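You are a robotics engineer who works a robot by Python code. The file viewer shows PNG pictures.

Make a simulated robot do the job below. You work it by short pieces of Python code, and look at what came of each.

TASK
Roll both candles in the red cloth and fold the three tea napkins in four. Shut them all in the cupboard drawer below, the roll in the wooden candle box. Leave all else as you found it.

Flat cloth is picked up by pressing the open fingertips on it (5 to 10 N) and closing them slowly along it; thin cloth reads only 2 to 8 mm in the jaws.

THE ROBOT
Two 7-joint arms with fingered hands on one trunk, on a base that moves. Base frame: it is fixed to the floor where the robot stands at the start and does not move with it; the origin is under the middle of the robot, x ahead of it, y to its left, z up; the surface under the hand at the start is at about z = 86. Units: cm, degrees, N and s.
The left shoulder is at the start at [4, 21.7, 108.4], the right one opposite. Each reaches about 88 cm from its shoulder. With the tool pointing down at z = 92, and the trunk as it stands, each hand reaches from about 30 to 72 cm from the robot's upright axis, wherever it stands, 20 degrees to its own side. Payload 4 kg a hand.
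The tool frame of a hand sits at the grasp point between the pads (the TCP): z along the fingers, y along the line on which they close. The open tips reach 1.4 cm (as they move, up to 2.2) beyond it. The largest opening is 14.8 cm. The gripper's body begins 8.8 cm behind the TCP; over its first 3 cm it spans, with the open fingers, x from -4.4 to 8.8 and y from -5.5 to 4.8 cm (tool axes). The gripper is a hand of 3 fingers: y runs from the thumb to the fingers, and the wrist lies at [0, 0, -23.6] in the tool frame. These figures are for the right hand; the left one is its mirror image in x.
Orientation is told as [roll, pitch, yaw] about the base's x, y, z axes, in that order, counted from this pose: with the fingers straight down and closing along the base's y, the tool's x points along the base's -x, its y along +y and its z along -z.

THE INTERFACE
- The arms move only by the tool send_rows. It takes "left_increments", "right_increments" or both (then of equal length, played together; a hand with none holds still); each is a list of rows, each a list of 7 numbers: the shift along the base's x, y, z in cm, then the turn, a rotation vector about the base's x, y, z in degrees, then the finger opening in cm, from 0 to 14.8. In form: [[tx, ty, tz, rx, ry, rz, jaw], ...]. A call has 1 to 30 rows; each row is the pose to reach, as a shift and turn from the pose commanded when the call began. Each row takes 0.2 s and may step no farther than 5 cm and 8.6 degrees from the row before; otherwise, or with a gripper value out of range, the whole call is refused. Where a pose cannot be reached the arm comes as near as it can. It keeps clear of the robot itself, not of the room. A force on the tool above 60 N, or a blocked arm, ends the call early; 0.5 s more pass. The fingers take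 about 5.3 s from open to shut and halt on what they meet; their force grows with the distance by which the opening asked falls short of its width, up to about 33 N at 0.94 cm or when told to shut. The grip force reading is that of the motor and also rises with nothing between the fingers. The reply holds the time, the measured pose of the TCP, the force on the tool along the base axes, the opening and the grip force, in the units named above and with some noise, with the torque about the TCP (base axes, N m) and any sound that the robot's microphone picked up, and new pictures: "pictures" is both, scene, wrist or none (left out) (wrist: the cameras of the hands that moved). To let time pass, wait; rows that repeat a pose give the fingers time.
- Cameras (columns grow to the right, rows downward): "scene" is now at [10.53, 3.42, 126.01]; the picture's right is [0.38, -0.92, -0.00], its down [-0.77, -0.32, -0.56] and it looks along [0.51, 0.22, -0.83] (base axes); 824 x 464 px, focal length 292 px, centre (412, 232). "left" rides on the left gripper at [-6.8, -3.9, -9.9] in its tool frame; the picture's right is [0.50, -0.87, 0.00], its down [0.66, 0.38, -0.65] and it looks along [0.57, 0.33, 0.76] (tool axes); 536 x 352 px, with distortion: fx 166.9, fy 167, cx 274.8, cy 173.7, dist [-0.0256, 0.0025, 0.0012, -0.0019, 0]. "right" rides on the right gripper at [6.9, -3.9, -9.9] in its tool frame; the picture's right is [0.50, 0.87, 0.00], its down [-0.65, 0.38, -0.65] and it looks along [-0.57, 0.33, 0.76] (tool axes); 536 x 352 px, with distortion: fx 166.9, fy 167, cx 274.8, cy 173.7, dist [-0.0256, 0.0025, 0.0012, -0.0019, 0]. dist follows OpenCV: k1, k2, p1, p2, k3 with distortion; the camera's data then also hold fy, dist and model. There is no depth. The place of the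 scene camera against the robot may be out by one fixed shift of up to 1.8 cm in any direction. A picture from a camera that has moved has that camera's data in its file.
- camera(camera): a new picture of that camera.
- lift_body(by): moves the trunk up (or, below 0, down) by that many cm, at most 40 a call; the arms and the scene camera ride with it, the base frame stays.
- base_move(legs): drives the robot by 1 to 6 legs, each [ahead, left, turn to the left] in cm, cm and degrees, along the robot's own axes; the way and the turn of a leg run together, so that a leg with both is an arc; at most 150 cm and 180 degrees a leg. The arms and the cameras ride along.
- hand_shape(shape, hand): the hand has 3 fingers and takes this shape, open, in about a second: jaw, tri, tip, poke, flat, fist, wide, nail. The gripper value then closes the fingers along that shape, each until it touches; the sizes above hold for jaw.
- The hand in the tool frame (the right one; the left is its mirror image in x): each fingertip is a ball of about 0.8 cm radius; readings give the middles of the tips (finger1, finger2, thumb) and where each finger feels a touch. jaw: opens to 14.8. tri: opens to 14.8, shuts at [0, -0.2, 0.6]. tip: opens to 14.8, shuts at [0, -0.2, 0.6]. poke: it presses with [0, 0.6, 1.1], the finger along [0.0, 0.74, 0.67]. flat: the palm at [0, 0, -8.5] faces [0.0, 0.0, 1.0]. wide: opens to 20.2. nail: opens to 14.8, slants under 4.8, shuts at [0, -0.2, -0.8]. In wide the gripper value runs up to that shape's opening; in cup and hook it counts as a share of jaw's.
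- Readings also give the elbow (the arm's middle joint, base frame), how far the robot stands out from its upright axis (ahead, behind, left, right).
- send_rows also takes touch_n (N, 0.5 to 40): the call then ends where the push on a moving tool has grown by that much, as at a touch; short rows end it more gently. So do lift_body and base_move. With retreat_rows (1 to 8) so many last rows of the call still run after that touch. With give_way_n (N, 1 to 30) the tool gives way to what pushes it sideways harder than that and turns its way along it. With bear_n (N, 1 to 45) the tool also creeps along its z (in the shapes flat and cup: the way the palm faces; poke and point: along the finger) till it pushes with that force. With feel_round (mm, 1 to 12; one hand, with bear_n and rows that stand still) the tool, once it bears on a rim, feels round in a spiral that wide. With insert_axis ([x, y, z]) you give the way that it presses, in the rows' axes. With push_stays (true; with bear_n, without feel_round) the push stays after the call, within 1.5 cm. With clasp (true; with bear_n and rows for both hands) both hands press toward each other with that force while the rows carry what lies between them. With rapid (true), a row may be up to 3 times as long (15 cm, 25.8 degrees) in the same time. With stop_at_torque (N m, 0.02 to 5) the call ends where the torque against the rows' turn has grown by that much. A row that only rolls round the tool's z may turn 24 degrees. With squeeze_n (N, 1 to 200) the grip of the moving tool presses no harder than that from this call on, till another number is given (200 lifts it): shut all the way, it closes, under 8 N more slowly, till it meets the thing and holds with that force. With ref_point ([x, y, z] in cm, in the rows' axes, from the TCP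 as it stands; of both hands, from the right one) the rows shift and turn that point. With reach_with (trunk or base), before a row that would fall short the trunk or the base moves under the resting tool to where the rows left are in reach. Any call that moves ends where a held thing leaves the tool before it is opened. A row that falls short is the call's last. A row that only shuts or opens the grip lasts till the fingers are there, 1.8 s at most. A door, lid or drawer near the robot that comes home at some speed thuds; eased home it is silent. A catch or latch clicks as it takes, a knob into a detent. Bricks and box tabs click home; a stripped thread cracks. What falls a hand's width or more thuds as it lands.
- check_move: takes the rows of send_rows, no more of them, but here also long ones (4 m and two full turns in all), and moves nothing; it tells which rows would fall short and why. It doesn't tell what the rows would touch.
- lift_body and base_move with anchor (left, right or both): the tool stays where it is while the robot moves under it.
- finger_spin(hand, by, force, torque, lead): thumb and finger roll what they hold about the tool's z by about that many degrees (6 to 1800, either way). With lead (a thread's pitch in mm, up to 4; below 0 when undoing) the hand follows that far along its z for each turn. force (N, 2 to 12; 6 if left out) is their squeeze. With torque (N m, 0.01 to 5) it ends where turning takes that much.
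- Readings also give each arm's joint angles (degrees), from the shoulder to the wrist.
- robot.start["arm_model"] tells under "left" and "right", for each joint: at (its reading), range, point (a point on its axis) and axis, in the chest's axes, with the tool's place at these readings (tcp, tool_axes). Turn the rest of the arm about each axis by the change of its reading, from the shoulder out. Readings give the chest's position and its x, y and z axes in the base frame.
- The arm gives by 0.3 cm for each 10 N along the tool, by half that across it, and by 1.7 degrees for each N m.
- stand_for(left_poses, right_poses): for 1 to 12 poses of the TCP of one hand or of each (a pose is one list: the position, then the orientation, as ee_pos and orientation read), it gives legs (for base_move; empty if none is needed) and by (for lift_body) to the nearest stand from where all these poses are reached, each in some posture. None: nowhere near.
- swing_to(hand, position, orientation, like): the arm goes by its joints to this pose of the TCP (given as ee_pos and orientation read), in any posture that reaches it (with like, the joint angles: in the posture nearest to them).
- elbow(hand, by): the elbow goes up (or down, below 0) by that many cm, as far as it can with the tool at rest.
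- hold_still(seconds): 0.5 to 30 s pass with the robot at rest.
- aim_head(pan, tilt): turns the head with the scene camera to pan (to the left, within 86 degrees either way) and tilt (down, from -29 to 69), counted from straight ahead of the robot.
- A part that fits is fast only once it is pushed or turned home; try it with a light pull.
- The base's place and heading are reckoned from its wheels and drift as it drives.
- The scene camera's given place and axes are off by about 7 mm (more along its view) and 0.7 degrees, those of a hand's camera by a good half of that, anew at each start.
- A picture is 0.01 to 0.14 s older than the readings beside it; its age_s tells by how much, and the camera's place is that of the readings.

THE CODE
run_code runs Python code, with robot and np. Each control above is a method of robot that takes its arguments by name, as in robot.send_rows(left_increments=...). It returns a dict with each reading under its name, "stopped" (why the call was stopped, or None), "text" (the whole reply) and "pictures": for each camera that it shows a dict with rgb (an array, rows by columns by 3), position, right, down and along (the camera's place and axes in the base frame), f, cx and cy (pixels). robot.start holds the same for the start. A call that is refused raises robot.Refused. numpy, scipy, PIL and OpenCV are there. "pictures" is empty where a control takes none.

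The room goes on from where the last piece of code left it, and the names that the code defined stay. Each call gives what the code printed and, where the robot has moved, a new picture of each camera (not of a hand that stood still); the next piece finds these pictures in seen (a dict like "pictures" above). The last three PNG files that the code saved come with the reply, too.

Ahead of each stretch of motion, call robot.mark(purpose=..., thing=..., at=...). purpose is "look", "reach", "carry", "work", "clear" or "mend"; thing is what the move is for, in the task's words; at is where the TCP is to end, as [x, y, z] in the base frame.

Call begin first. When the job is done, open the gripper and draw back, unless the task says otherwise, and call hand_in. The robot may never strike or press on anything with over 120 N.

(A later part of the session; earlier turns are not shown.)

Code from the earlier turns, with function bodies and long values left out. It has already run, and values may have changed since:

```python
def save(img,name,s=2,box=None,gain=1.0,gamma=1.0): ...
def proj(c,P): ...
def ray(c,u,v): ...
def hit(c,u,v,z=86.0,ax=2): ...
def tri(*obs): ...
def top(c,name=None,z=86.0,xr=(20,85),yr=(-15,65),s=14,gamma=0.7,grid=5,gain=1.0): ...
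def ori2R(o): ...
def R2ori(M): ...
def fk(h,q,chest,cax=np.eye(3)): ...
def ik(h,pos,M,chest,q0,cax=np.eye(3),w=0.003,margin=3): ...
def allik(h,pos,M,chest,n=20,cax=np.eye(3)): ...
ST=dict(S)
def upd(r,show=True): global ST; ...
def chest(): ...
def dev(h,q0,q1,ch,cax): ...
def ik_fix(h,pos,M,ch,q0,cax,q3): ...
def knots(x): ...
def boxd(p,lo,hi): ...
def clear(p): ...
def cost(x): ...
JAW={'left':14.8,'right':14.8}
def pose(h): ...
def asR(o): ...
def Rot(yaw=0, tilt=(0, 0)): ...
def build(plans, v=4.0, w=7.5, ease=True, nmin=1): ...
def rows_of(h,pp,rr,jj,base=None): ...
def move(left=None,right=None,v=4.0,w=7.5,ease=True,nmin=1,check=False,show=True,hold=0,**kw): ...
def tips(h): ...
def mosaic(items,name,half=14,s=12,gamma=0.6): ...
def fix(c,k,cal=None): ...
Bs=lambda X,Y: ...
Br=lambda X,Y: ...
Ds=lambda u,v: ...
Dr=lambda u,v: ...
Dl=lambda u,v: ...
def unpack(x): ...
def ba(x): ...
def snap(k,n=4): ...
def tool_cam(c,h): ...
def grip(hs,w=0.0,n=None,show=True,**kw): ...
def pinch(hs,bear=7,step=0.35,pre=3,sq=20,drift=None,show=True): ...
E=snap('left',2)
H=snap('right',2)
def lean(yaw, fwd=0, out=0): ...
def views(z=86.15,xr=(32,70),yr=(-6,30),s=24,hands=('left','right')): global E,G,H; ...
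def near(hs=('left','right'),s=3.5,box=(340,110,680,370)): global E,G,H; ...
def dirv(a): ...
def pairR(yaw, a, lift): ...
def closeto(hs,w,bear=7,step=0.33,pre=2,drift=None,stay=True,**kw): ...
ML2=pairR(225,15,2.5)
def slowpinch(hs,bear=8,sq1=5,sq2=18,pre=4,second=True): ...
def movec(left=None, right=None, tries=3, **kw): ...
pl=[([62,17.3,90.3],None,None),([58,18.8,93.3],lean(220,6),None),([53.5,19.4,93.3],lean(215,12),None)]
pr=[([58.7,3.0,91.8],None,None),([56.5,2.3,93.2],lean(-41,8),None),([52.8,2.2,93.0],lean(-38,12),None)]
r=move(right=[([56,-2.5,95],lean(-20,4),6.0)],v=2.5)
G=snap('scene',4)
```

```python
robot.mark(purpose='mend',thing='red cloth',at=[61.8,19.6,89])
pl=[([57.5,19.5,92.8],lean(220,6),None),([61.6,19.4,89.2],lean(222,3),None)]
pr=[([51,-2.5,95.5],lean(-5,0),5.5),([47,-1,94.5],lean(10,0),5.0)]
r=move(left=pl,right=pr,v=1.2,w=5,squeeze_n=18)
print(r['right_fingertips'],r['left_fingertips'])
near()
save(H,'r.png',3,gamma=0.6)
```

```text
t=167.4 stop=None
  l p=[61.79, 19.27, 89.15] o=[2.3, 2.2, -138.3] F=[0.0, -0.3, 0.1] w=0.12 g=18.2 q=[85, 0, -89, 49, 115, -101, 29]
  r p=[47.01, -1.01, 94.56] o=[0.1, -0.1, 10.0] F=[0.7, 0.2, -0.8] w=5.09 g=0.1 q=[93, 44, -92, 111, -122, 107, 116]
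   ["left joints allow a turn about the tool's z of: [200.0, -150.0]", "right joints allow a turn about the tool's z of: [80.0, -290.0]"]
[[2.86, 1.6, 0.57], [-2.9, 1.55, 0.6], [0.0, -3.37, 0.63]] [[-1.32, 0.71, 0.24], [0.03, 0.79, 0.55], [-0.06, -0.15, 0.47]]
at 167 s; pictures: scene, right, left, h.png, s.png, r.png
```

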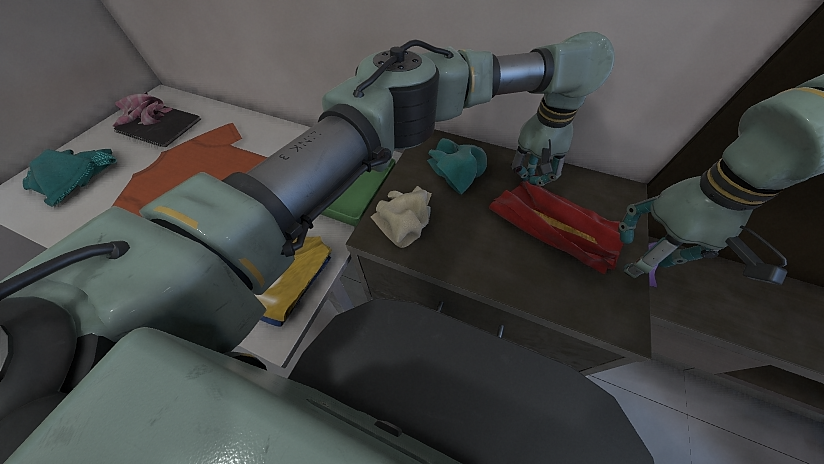

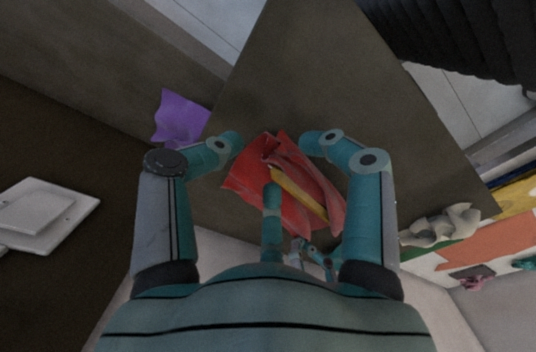

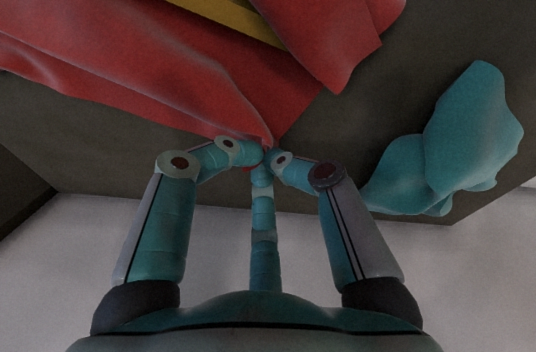

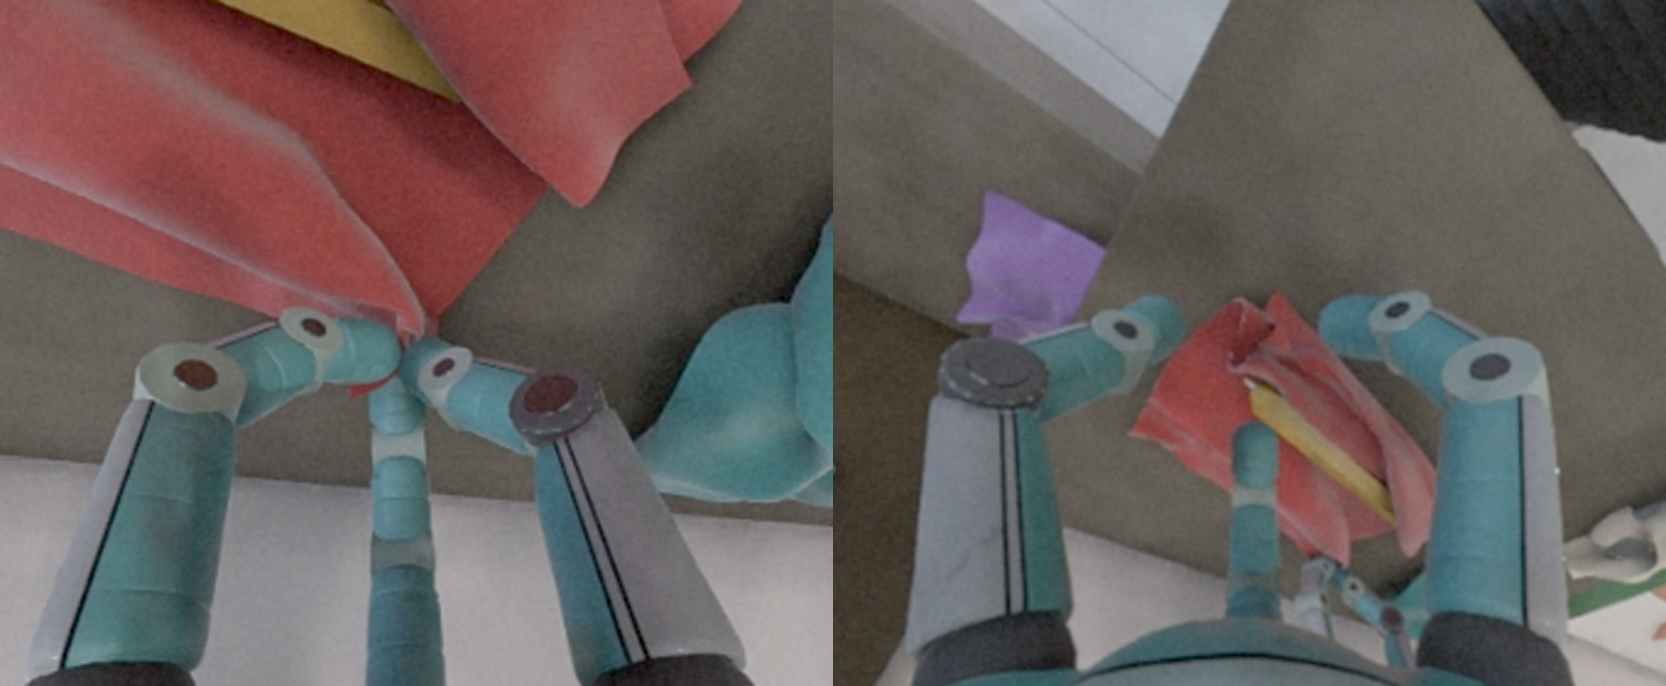

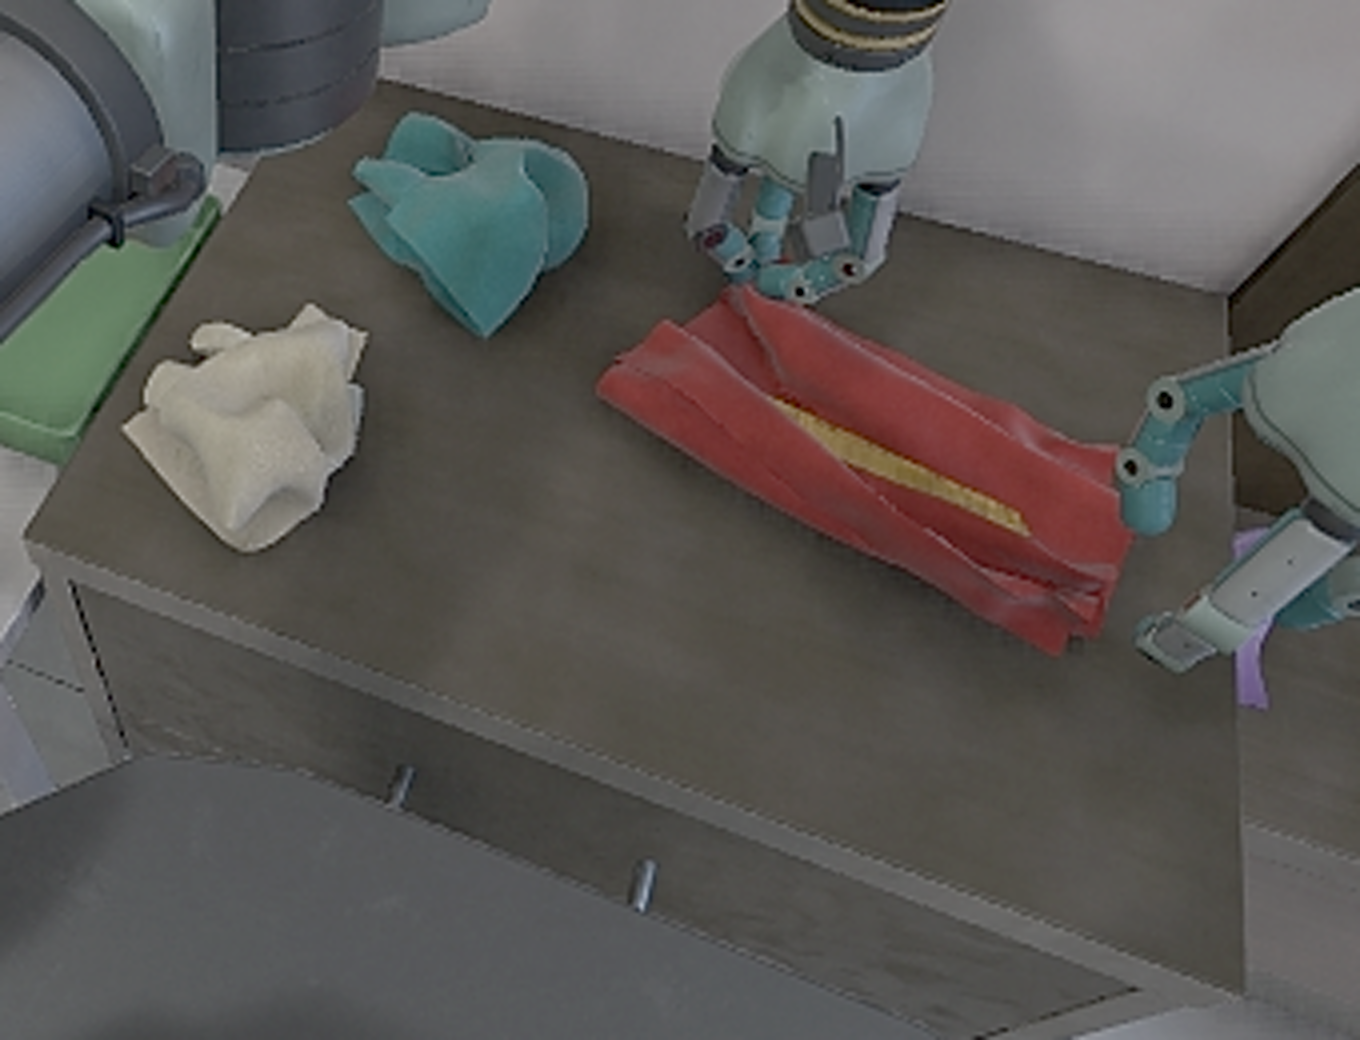

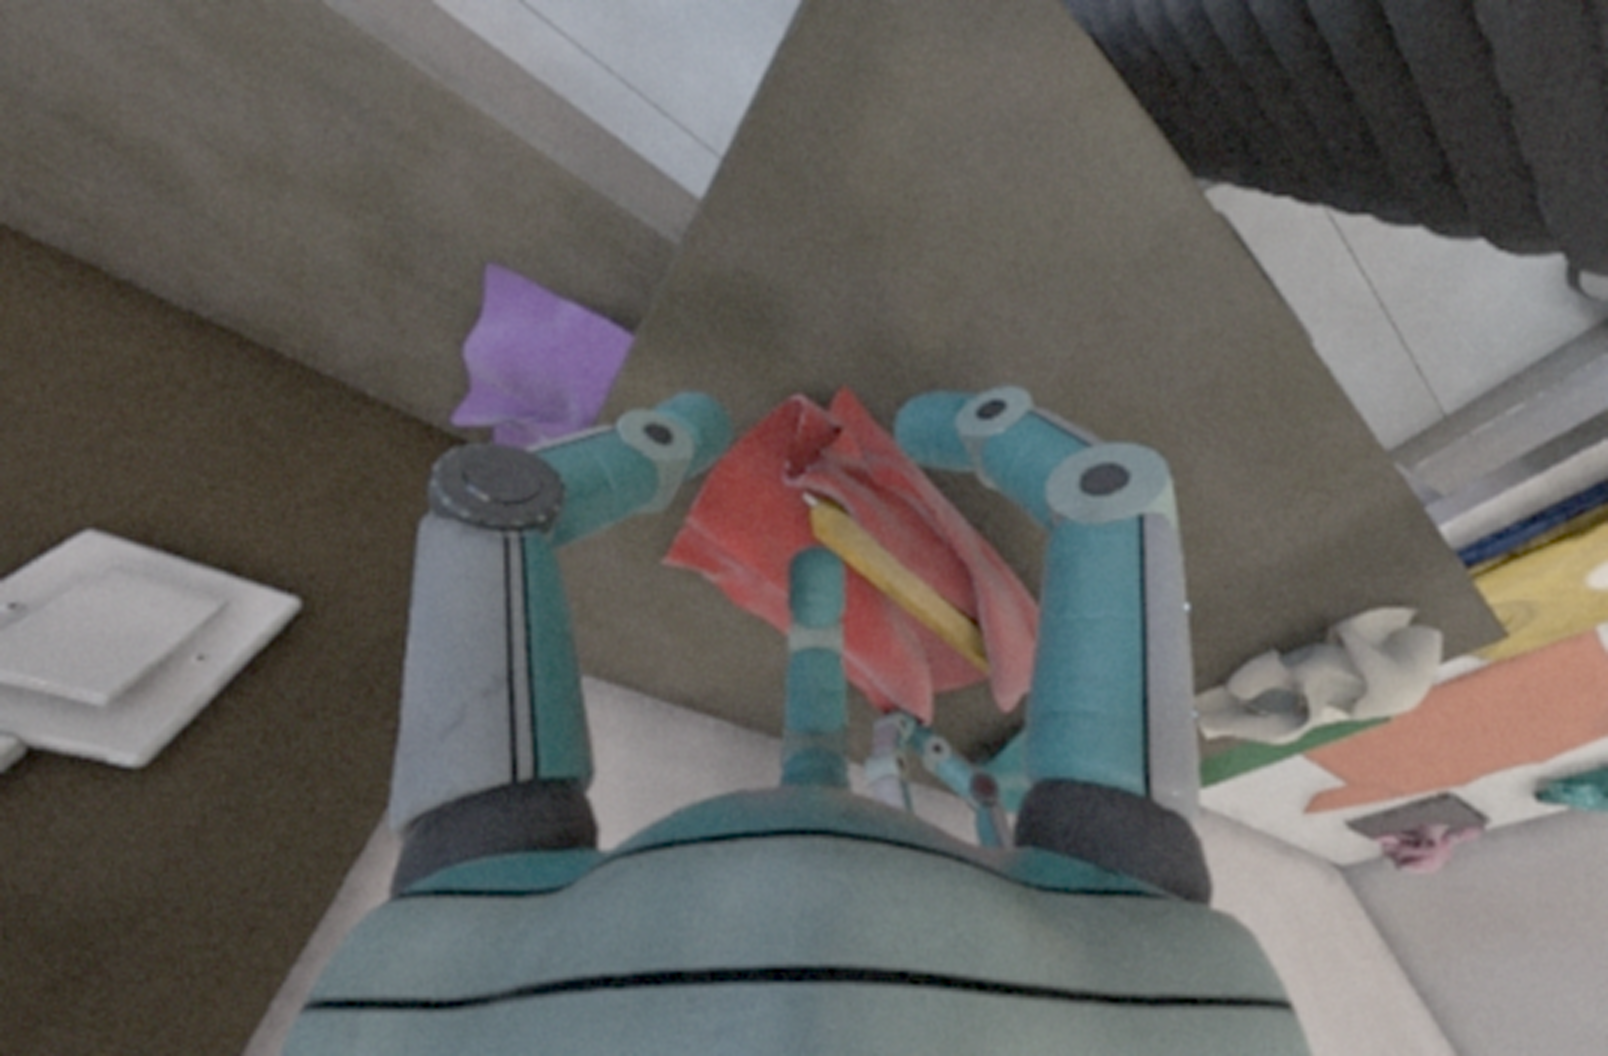

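```python
G=snap('scene',5); H=snap('right',5)
save(G,'s.png',14,box=(555,215,640,290),gamma=0.8,gain=1.6)
save(H,'r.png',11,box=(215,110,350,225),gamma=0.8,gain=1.4)
print(tri((H,281.3,128.7),(G,605,273.7)))
```

```text
(array([46.96,  0.29, 86.01]), array([0.08, 0.08]))
at 167 s; pictures: s.png, r.png
```

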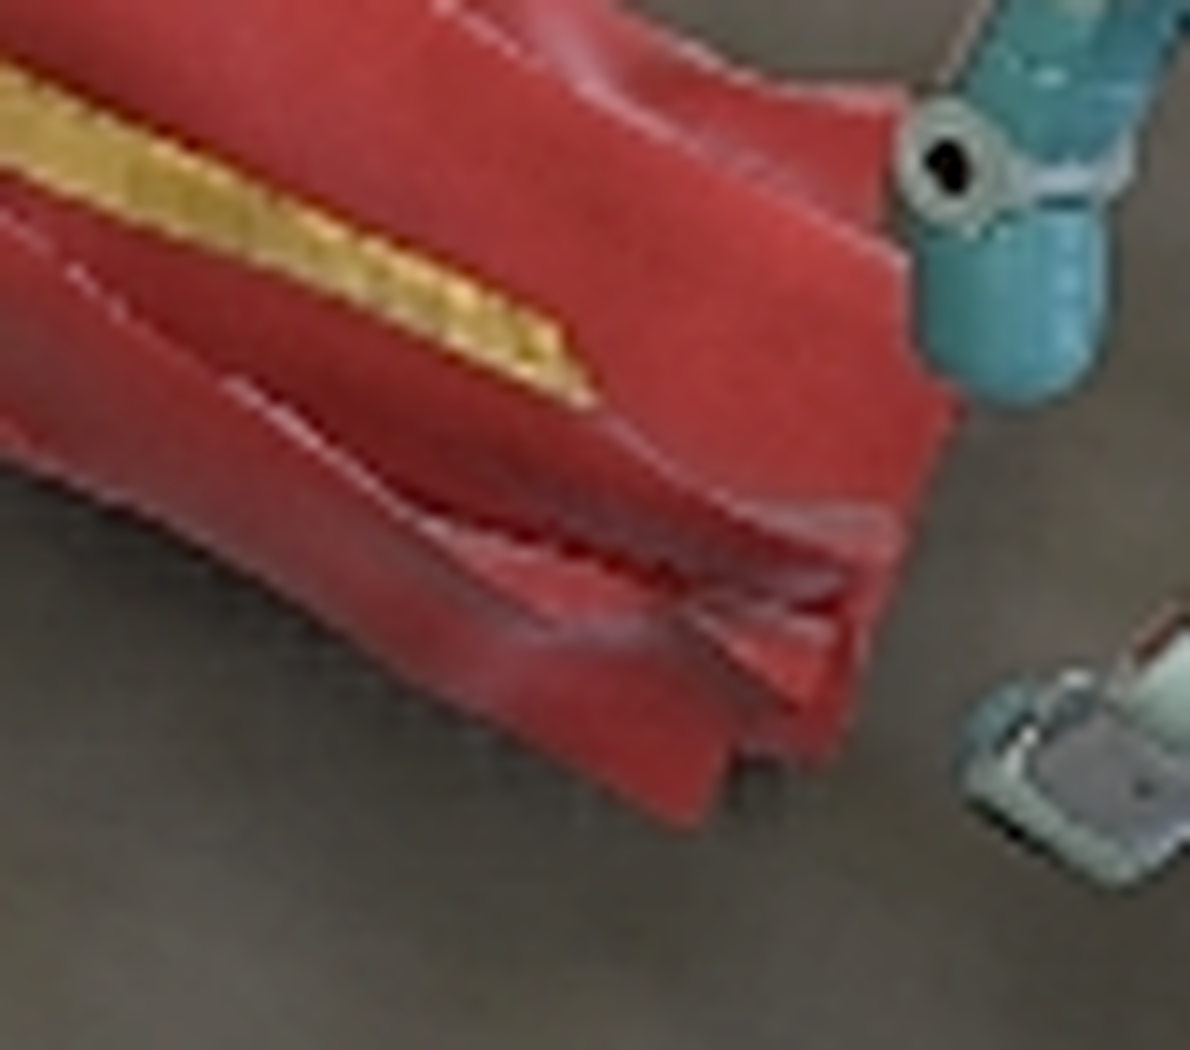

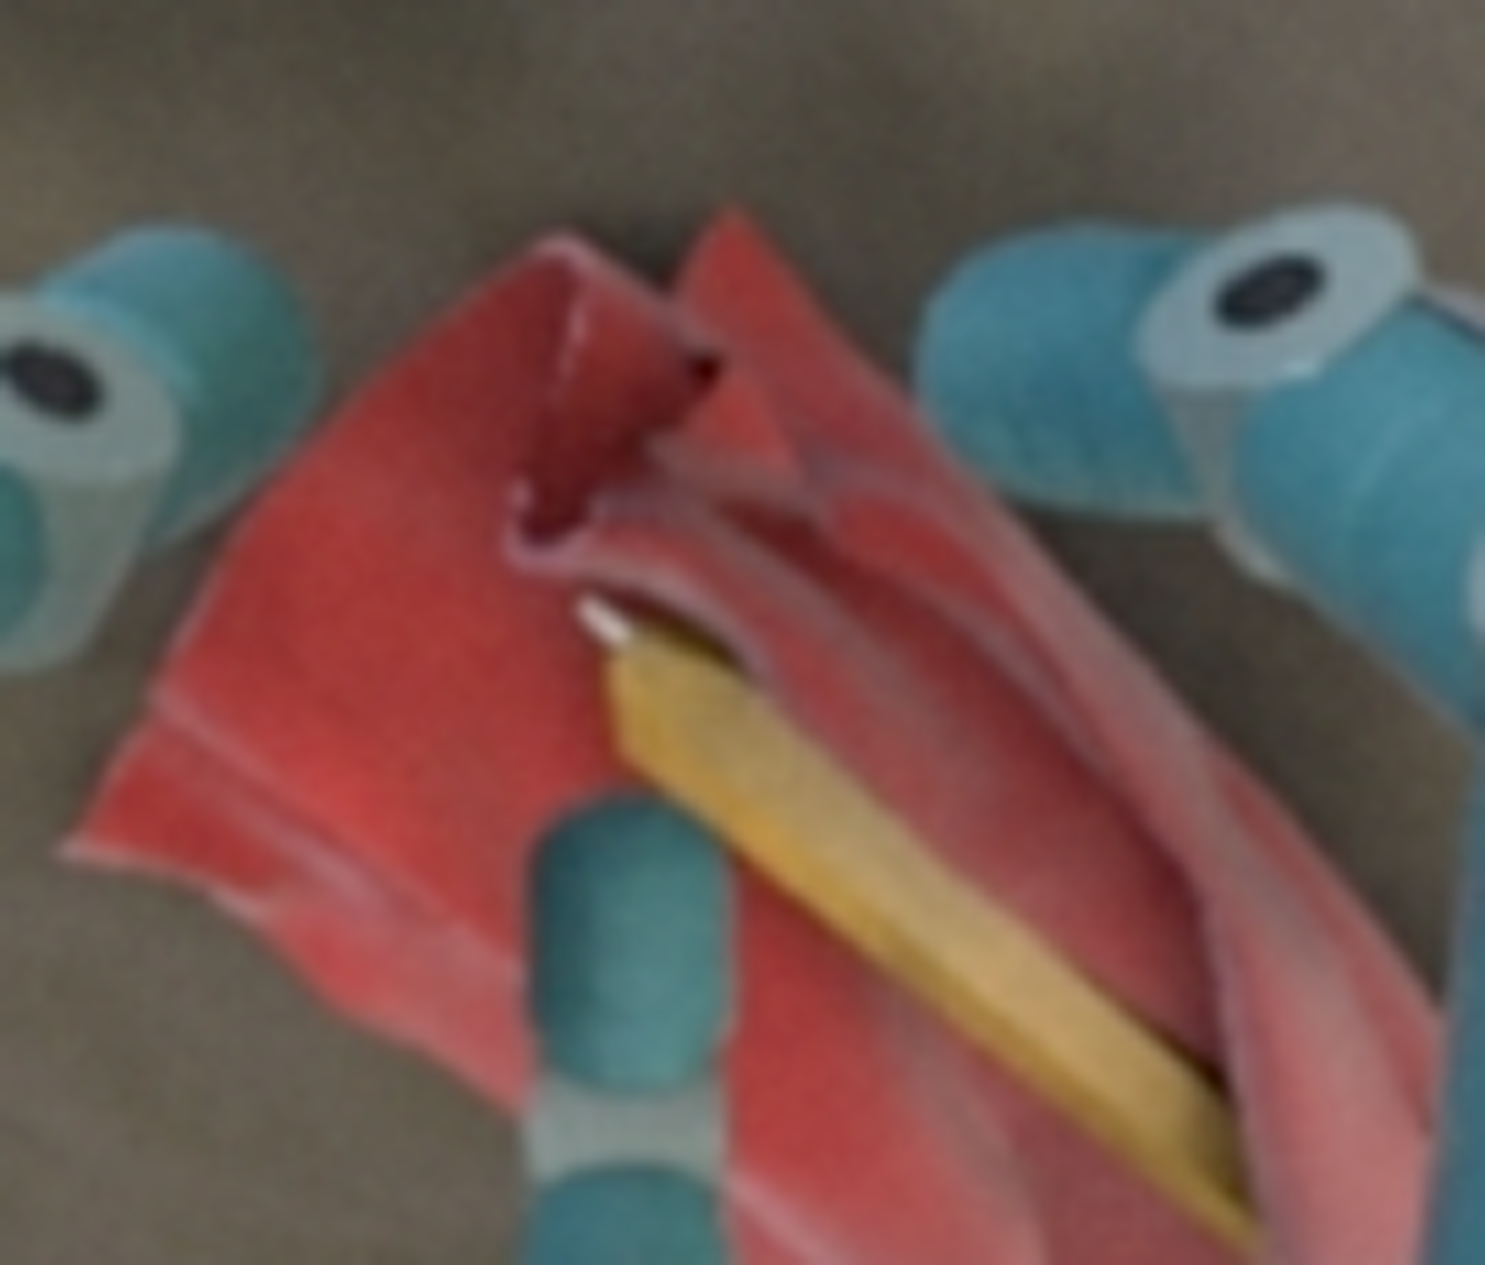

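```python
def tipoff(h,M,w,which):
    r_=w/2+0.8; sx=1 if h=='right' else -1
    t={'f1':[sx*0.866*r_,0.5*r_,0.6],'f2':[-sx*0.866*r_,0.5*r_,0.6],'th':[0,-r_,0.6]}[which]
    return M@np.array(t)
MRd=pairR(75,165,10)
o=tipoff('right',MRd,5.0,'th'); print(o)
tip=np.array([47.3,1.1,86.95])
robot.mark(purpose='mend',thing='red cloth',at=list(map(float,tip-o)))
r=move(right=[(tip-o+[-0.8,0,3],MRd,5.0),(tip-o+[0,0,0.15],MRd,5.0)],v=2.0)
print(tips('right'))
p,_=pose('right')
n=12; rows=[[0,0,0,0,0,0,5.0]]*3+[[-7.2*s,0.2*s,0,0,0,0,5.0] for s in np.linspace(0,1,n+1)[1:]]
r=upd(robot.send_rows(right_increments=rows,bear_n=3.5)); print(tips('right'))
near()
```

```text
[ 3.03849034 -0.81416103 -1.16392364]
t=170.2 stop=None
  l p=[61.8, 19.26, 89.14] o=[2.4, 2.2, -138.3] F=[-0.1, -0.4, 0.0] w=0.12 g=17.8 q=[85, 0, -89, 49, 115, -101, 29]
  r p=[44.27, 1.92, 88.22] o=[10.1, -0.1, 75.0] F=[-0.1, -0.8, 0.5] w=5.06 g=0.1 q=[89, 40, -100, 107, -112, 96, 55]
   ["right joints allow a turn about the tool's z of: [150.0, -230.0]"]
[[41.91 -0.41 87.93]
 [43.45  5.14 87.91]
 [47.27  1.13 87.  ]]
t=174.0 stop=None
  l p=[61.79, 19.27, 89.15] o=[2.4, 2.2, -138.3] F=[0.0, -0.2, -0.1] w=0.12 g=17.9 q=[85, 0, -89, 49, 115, -101, 29]
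  r p=[37.0, 2.12, 88.17] o=[10.0, -0.1, 74.9] F=[0.1, -0.8, 0.6] w=5.09 g=0.0 q=[87, 43, -99, 123, -117, 96, 68]
[[34.64 -0.2  87.88]
 [36.18  5.35 87.85]
 [40.    1.32 86.95]]
at 174 s; pictures: scene, right, h.png, s.png
```

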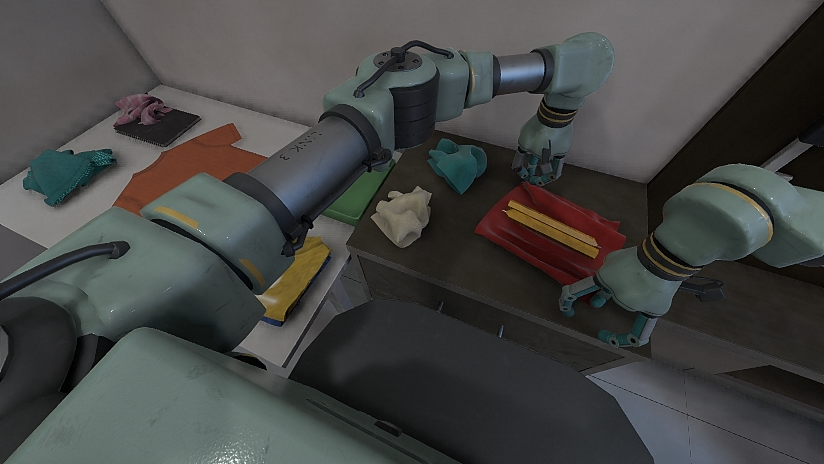

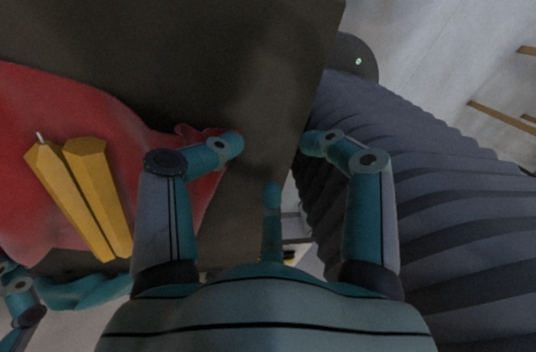

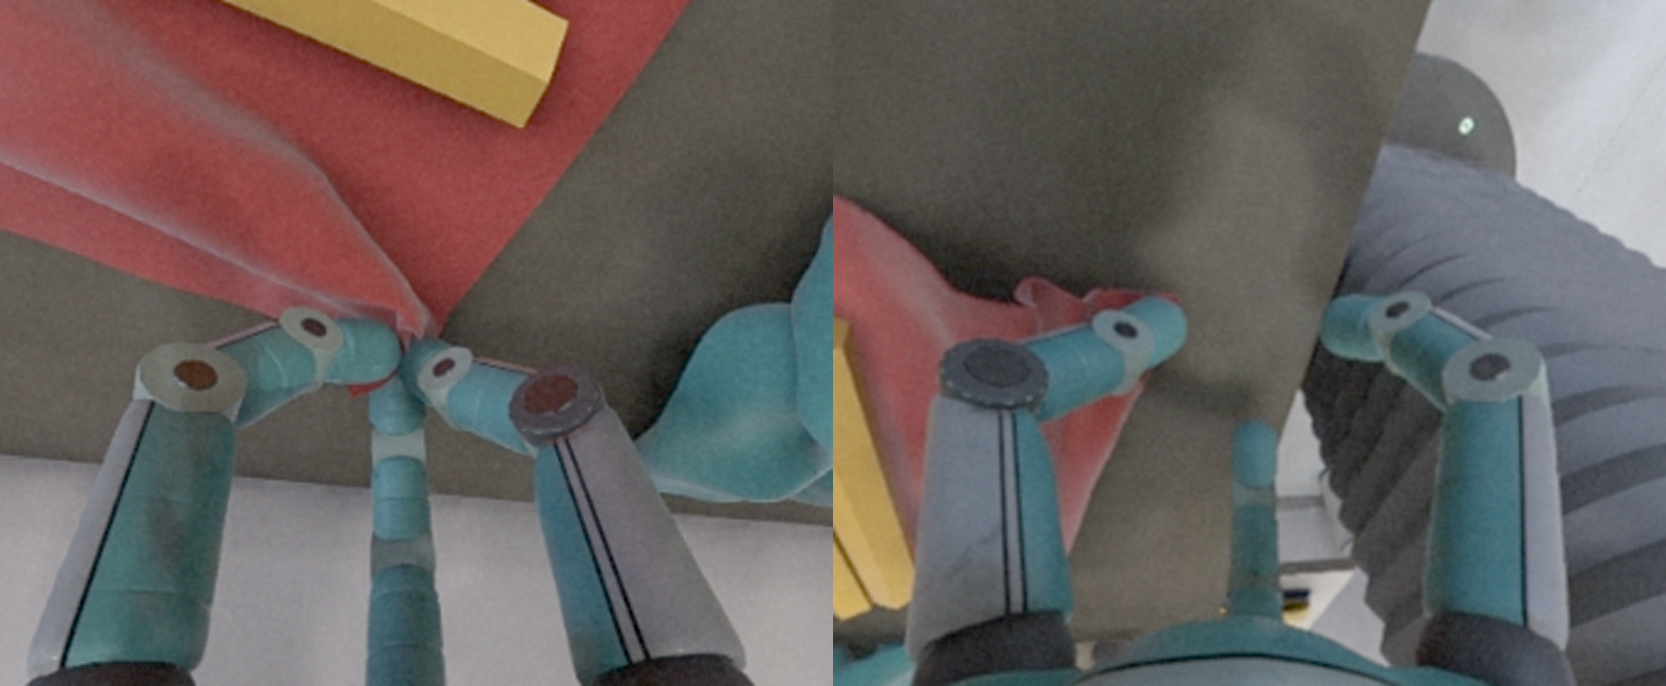

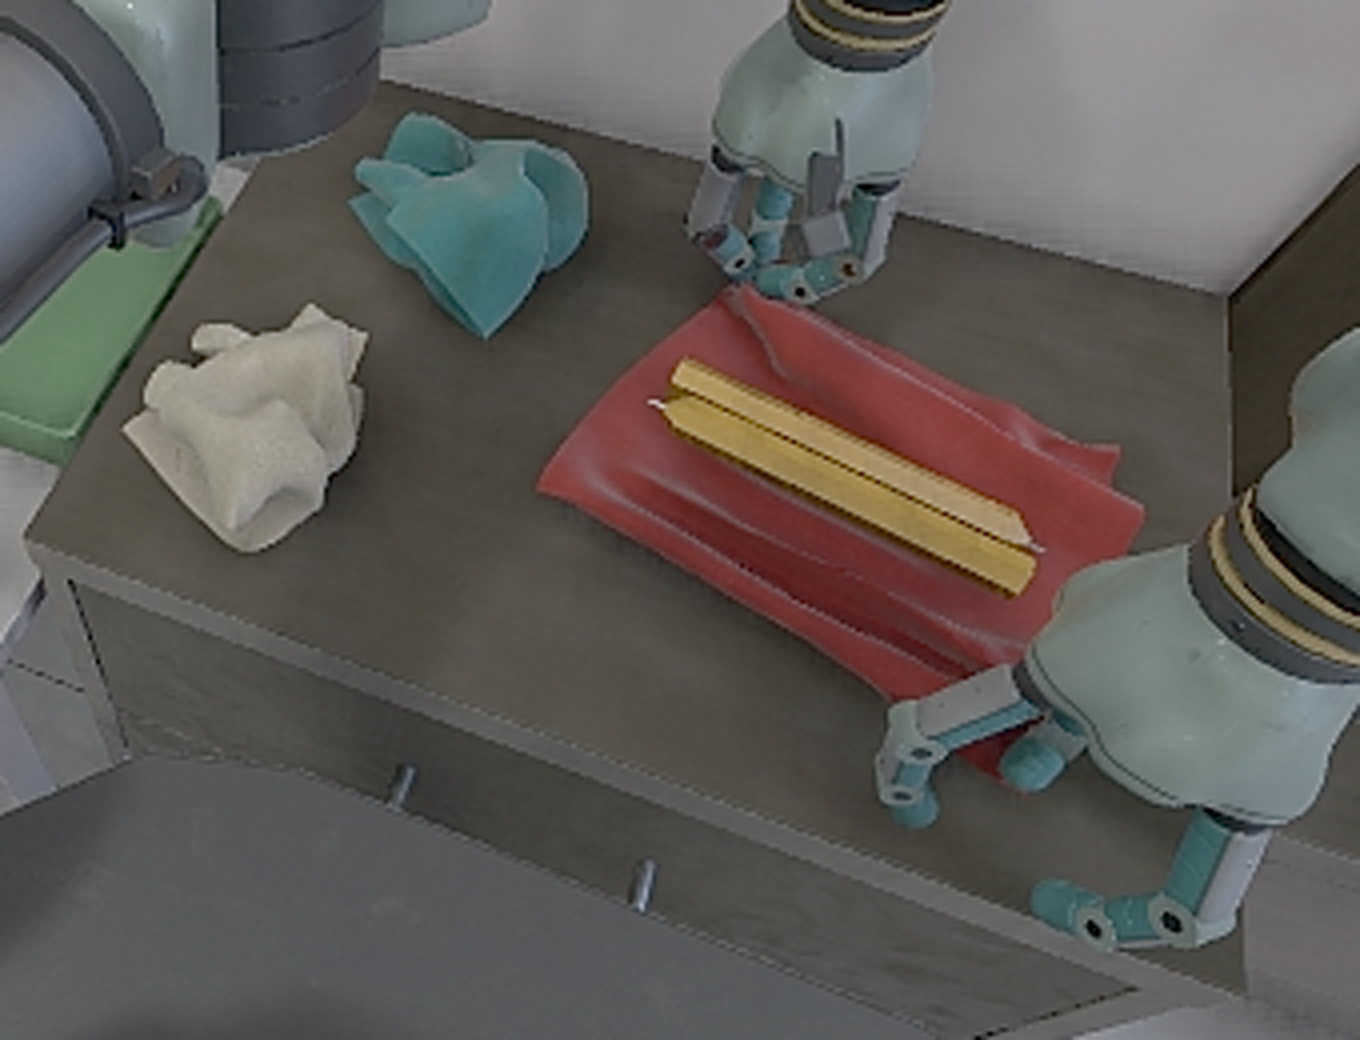

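```python
near()
print(pose('left'), pose('right'), JAW)
```

```text
(array([61.79, 19.27, 89.15]), array([[ 0.74608785,  0.6634466 ,  0.05649362],
       [ 0.66474002, -0.74705262, -0.00575163],
       [ 0.03838781,  0.04184479, -0.99838639]])) (array([37.  ,  2.12, 88.17]), array([[-0.26050411, -0.95088388, -0.1672048 ],
       [-0.96547116,  0.25625425,  0.0468956 ],
       [-0.00174533,  0.17364791, -0.98480625]])) {'left': 0.0, 'right': 5.0}
at 174 s; pictures: h.png, s.png
```

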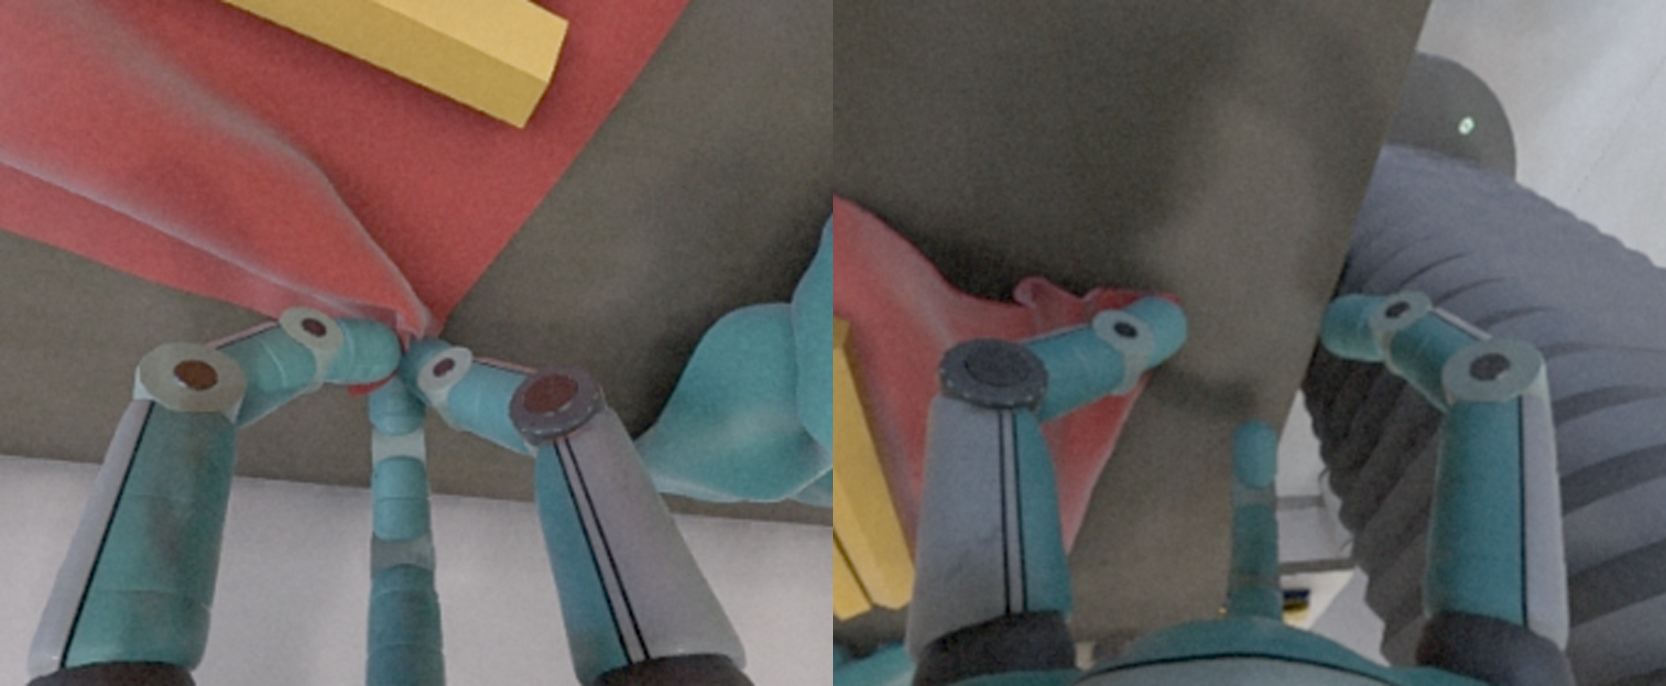

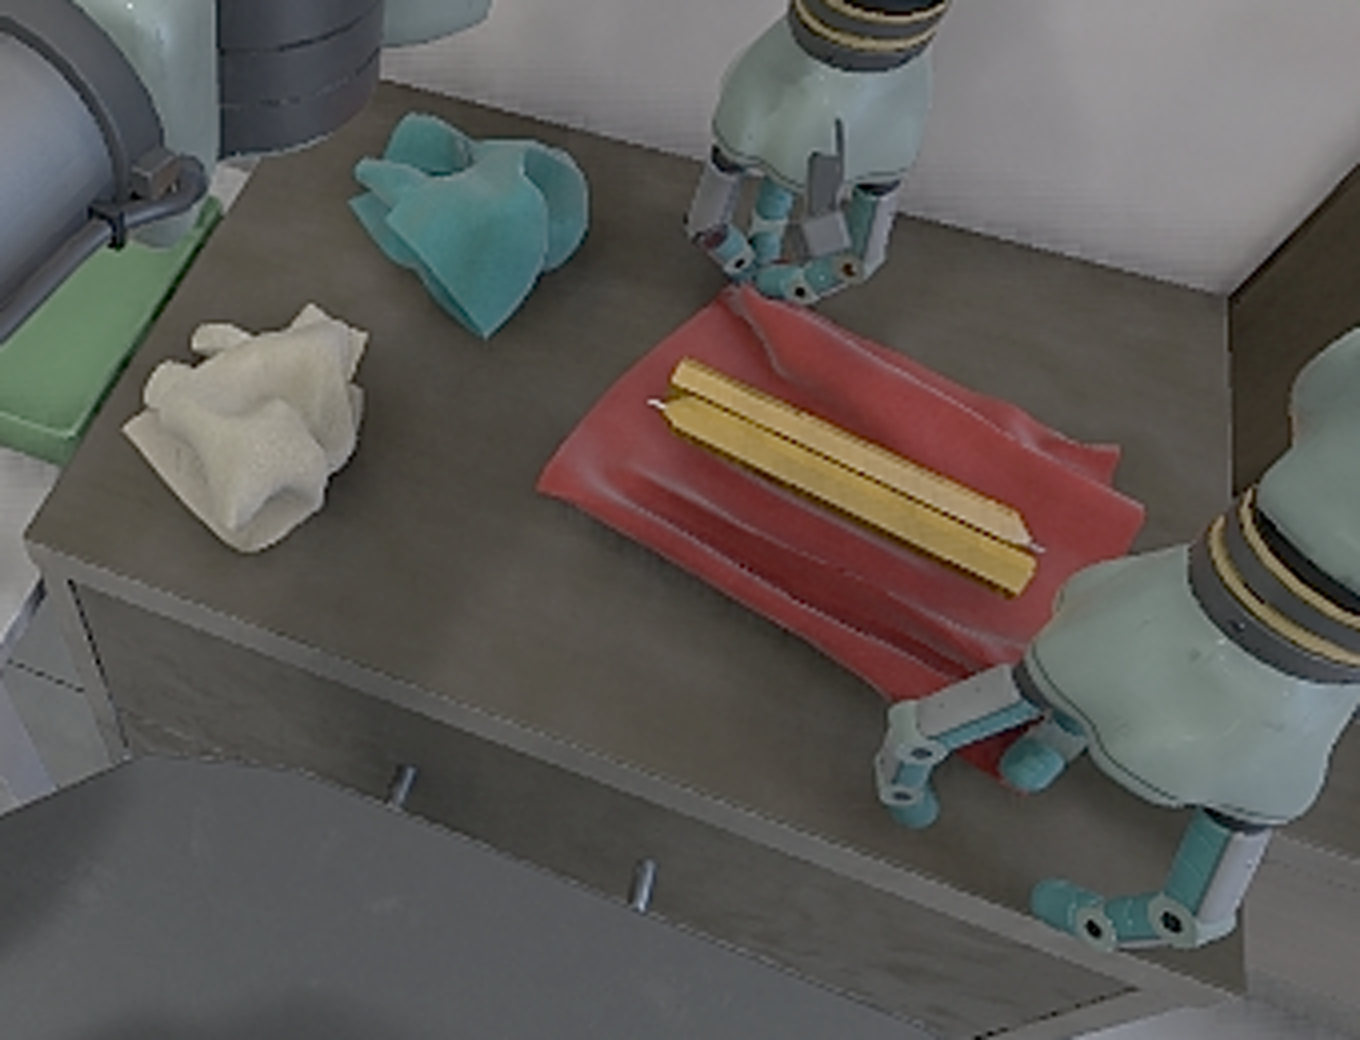

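```python
top(G,'t.png',z=86.3,xr=(32,70),yr=(-10,32),s=26)
save(E,'e.png',2.6,gamma=0.6)
save(H,'r.png',2.6,gamma=0.6)
```

```text
at 174 s; pictures: t.png, e.png, r.png
```

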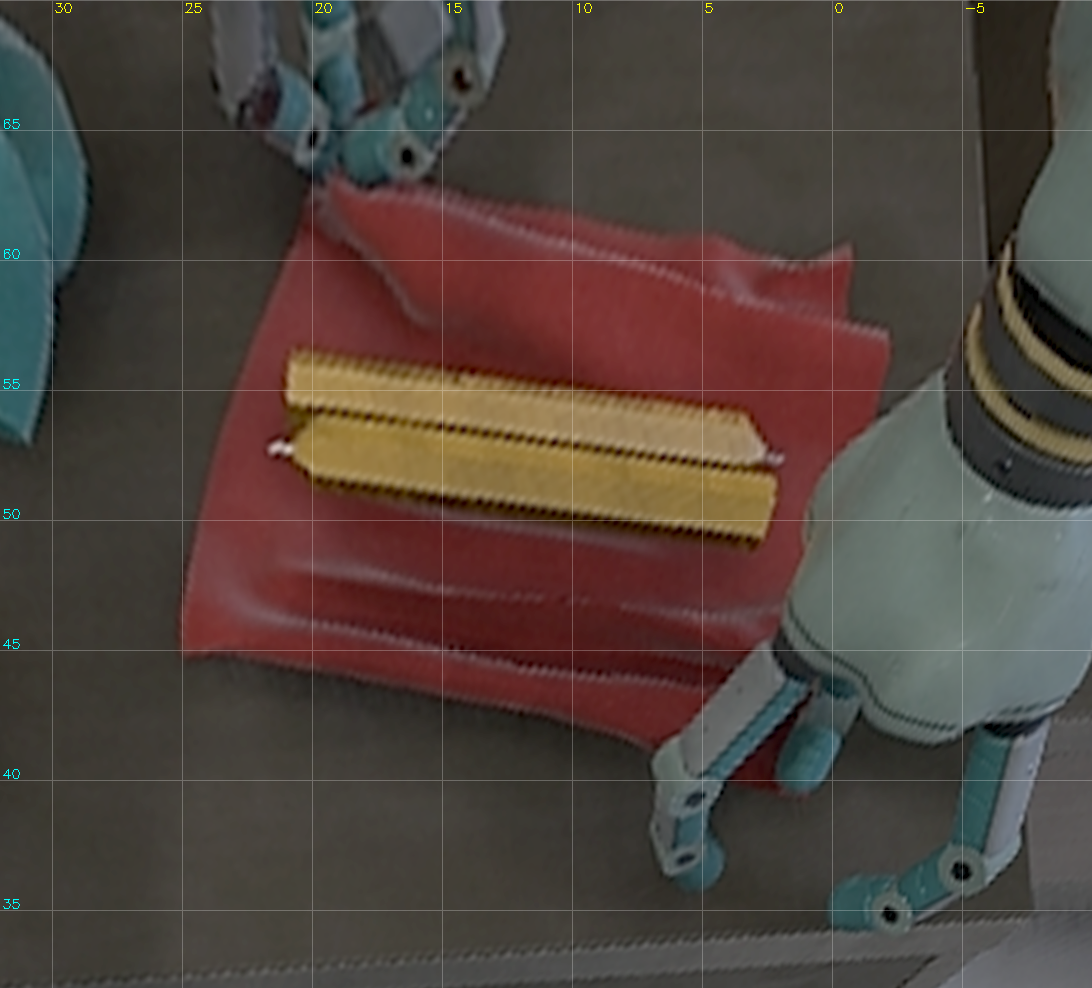

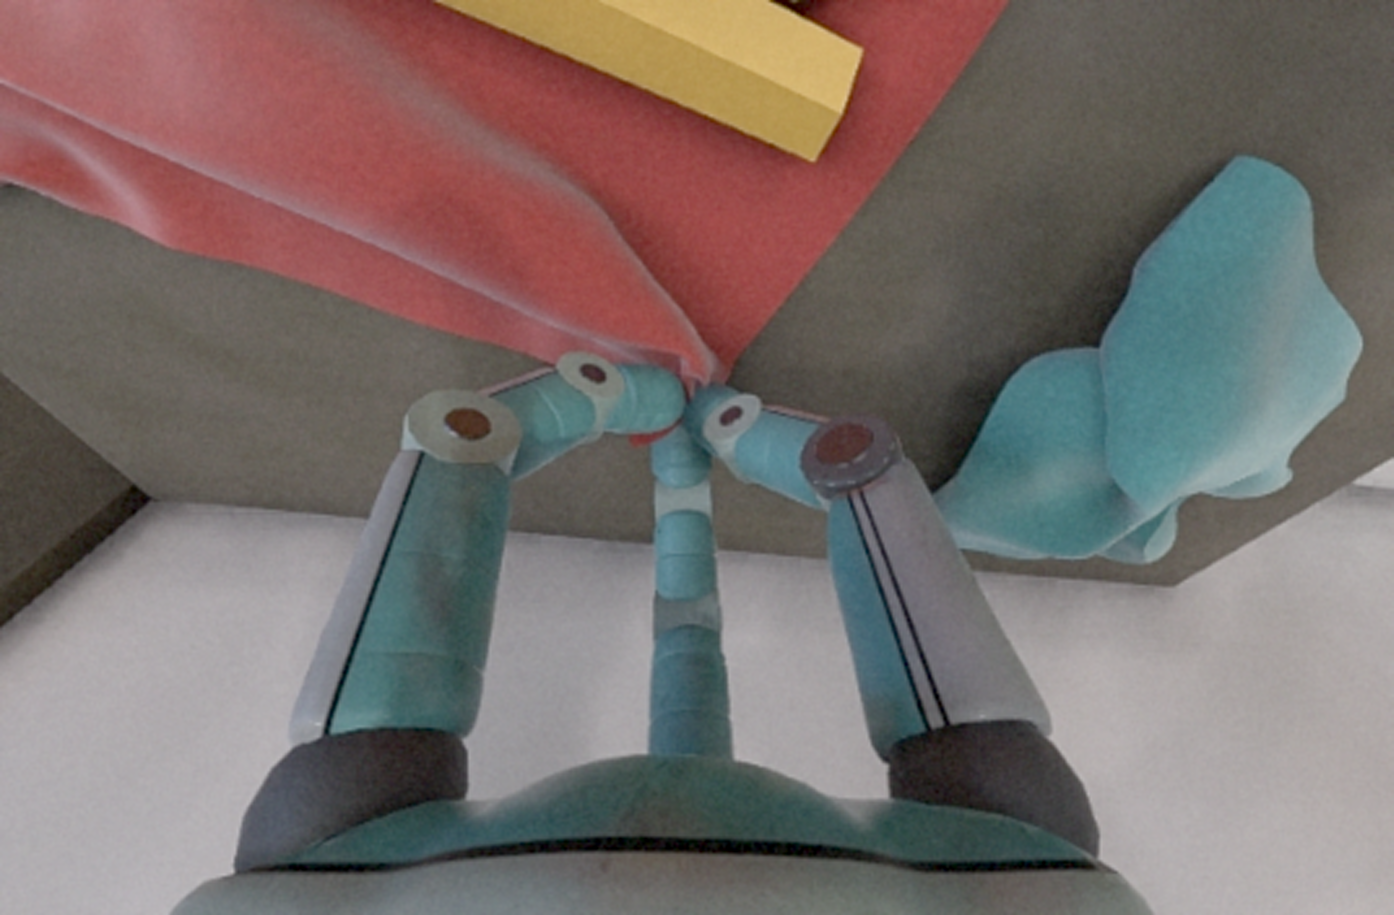

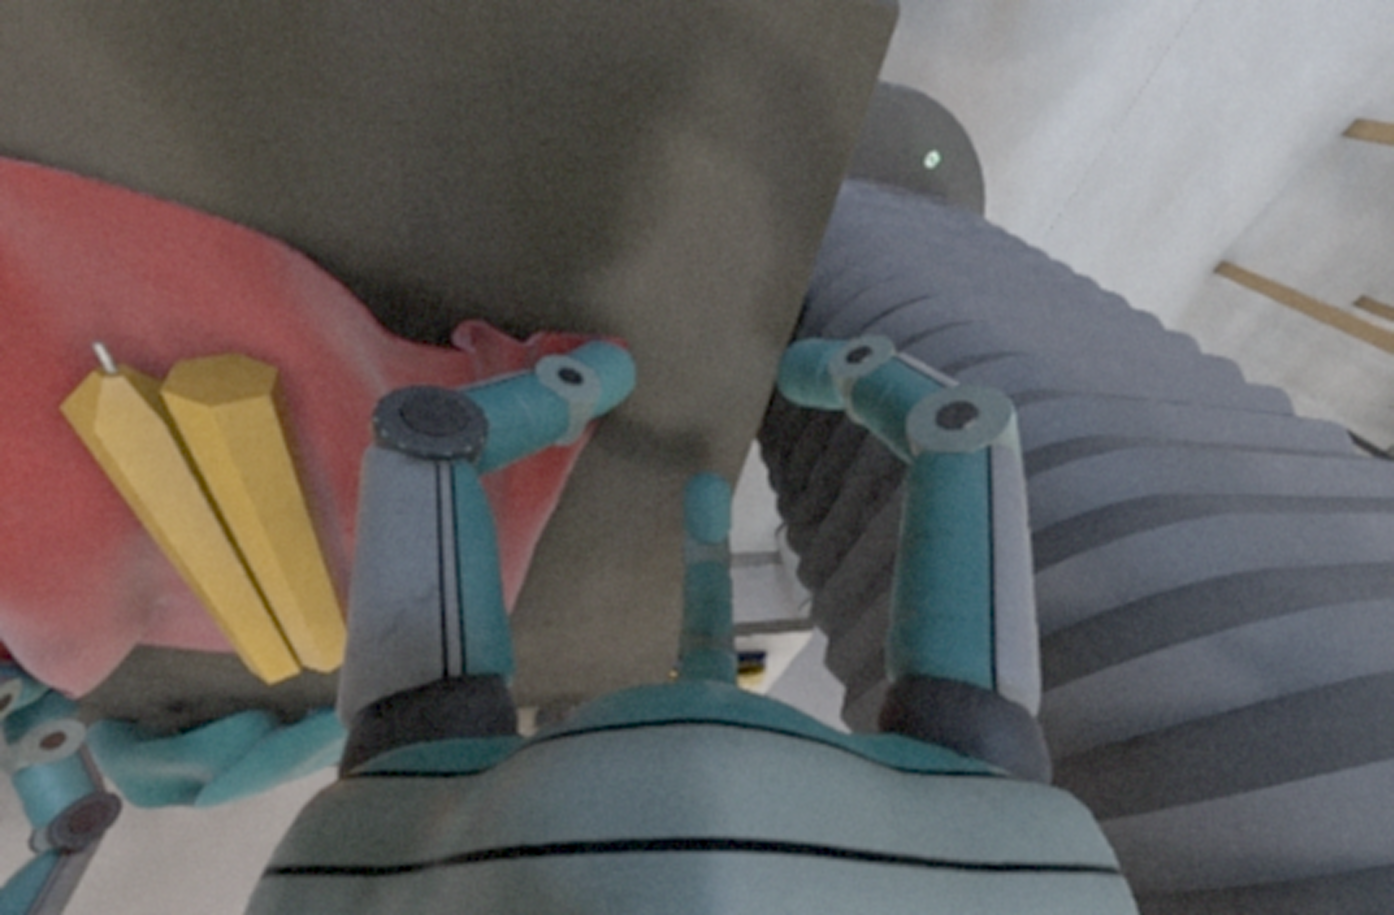

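```python
robot.mark(purpose="reach",thing="far right corner of the red cloth",at=[59.0,0.5,91.5])
wp=[((38.0,2.0,91.5),pairR(72,165,8),5.3),((49,1.0,94),lean(55,3),6.3),((59.0,0.5,91.5),lean(39,3),7.0)]
move(right=wp,check=True)
r=move(right=wp)
near()
save(H,'r.png',2.6,gamma=0.6)
```

```text
8 rows: every row is in reach
right fingertips at the last pose, as now bent (base frame): [[55.8, -0.1, 90.8], [60.3, 3.6, 90.9], [61.1, -2.1, 91.0]]
t=176.1 stop=None
  l p=[61.8, 19.27, 89.15] o=[2.4, 2.3, -138.3] F=[0.2, -0.4, -0.1] w=0.12 g=17.8 q=[85, 0, -89, 49, 115, -101, 30]
  r p=[59.03, 0.48, 91.44] o=[-1.8, -2.0, 39.2] F=[0.8, 0.1, -0.3] w=6.96 g=0.0 q=[91, 32, -96, 82, -120, 99, 73]
   ["right joints allow a turn about the tool's z of: [120.0, -250.0]"]
at 176 s; pictures: scene, right, h.png, s.png, r.png
```

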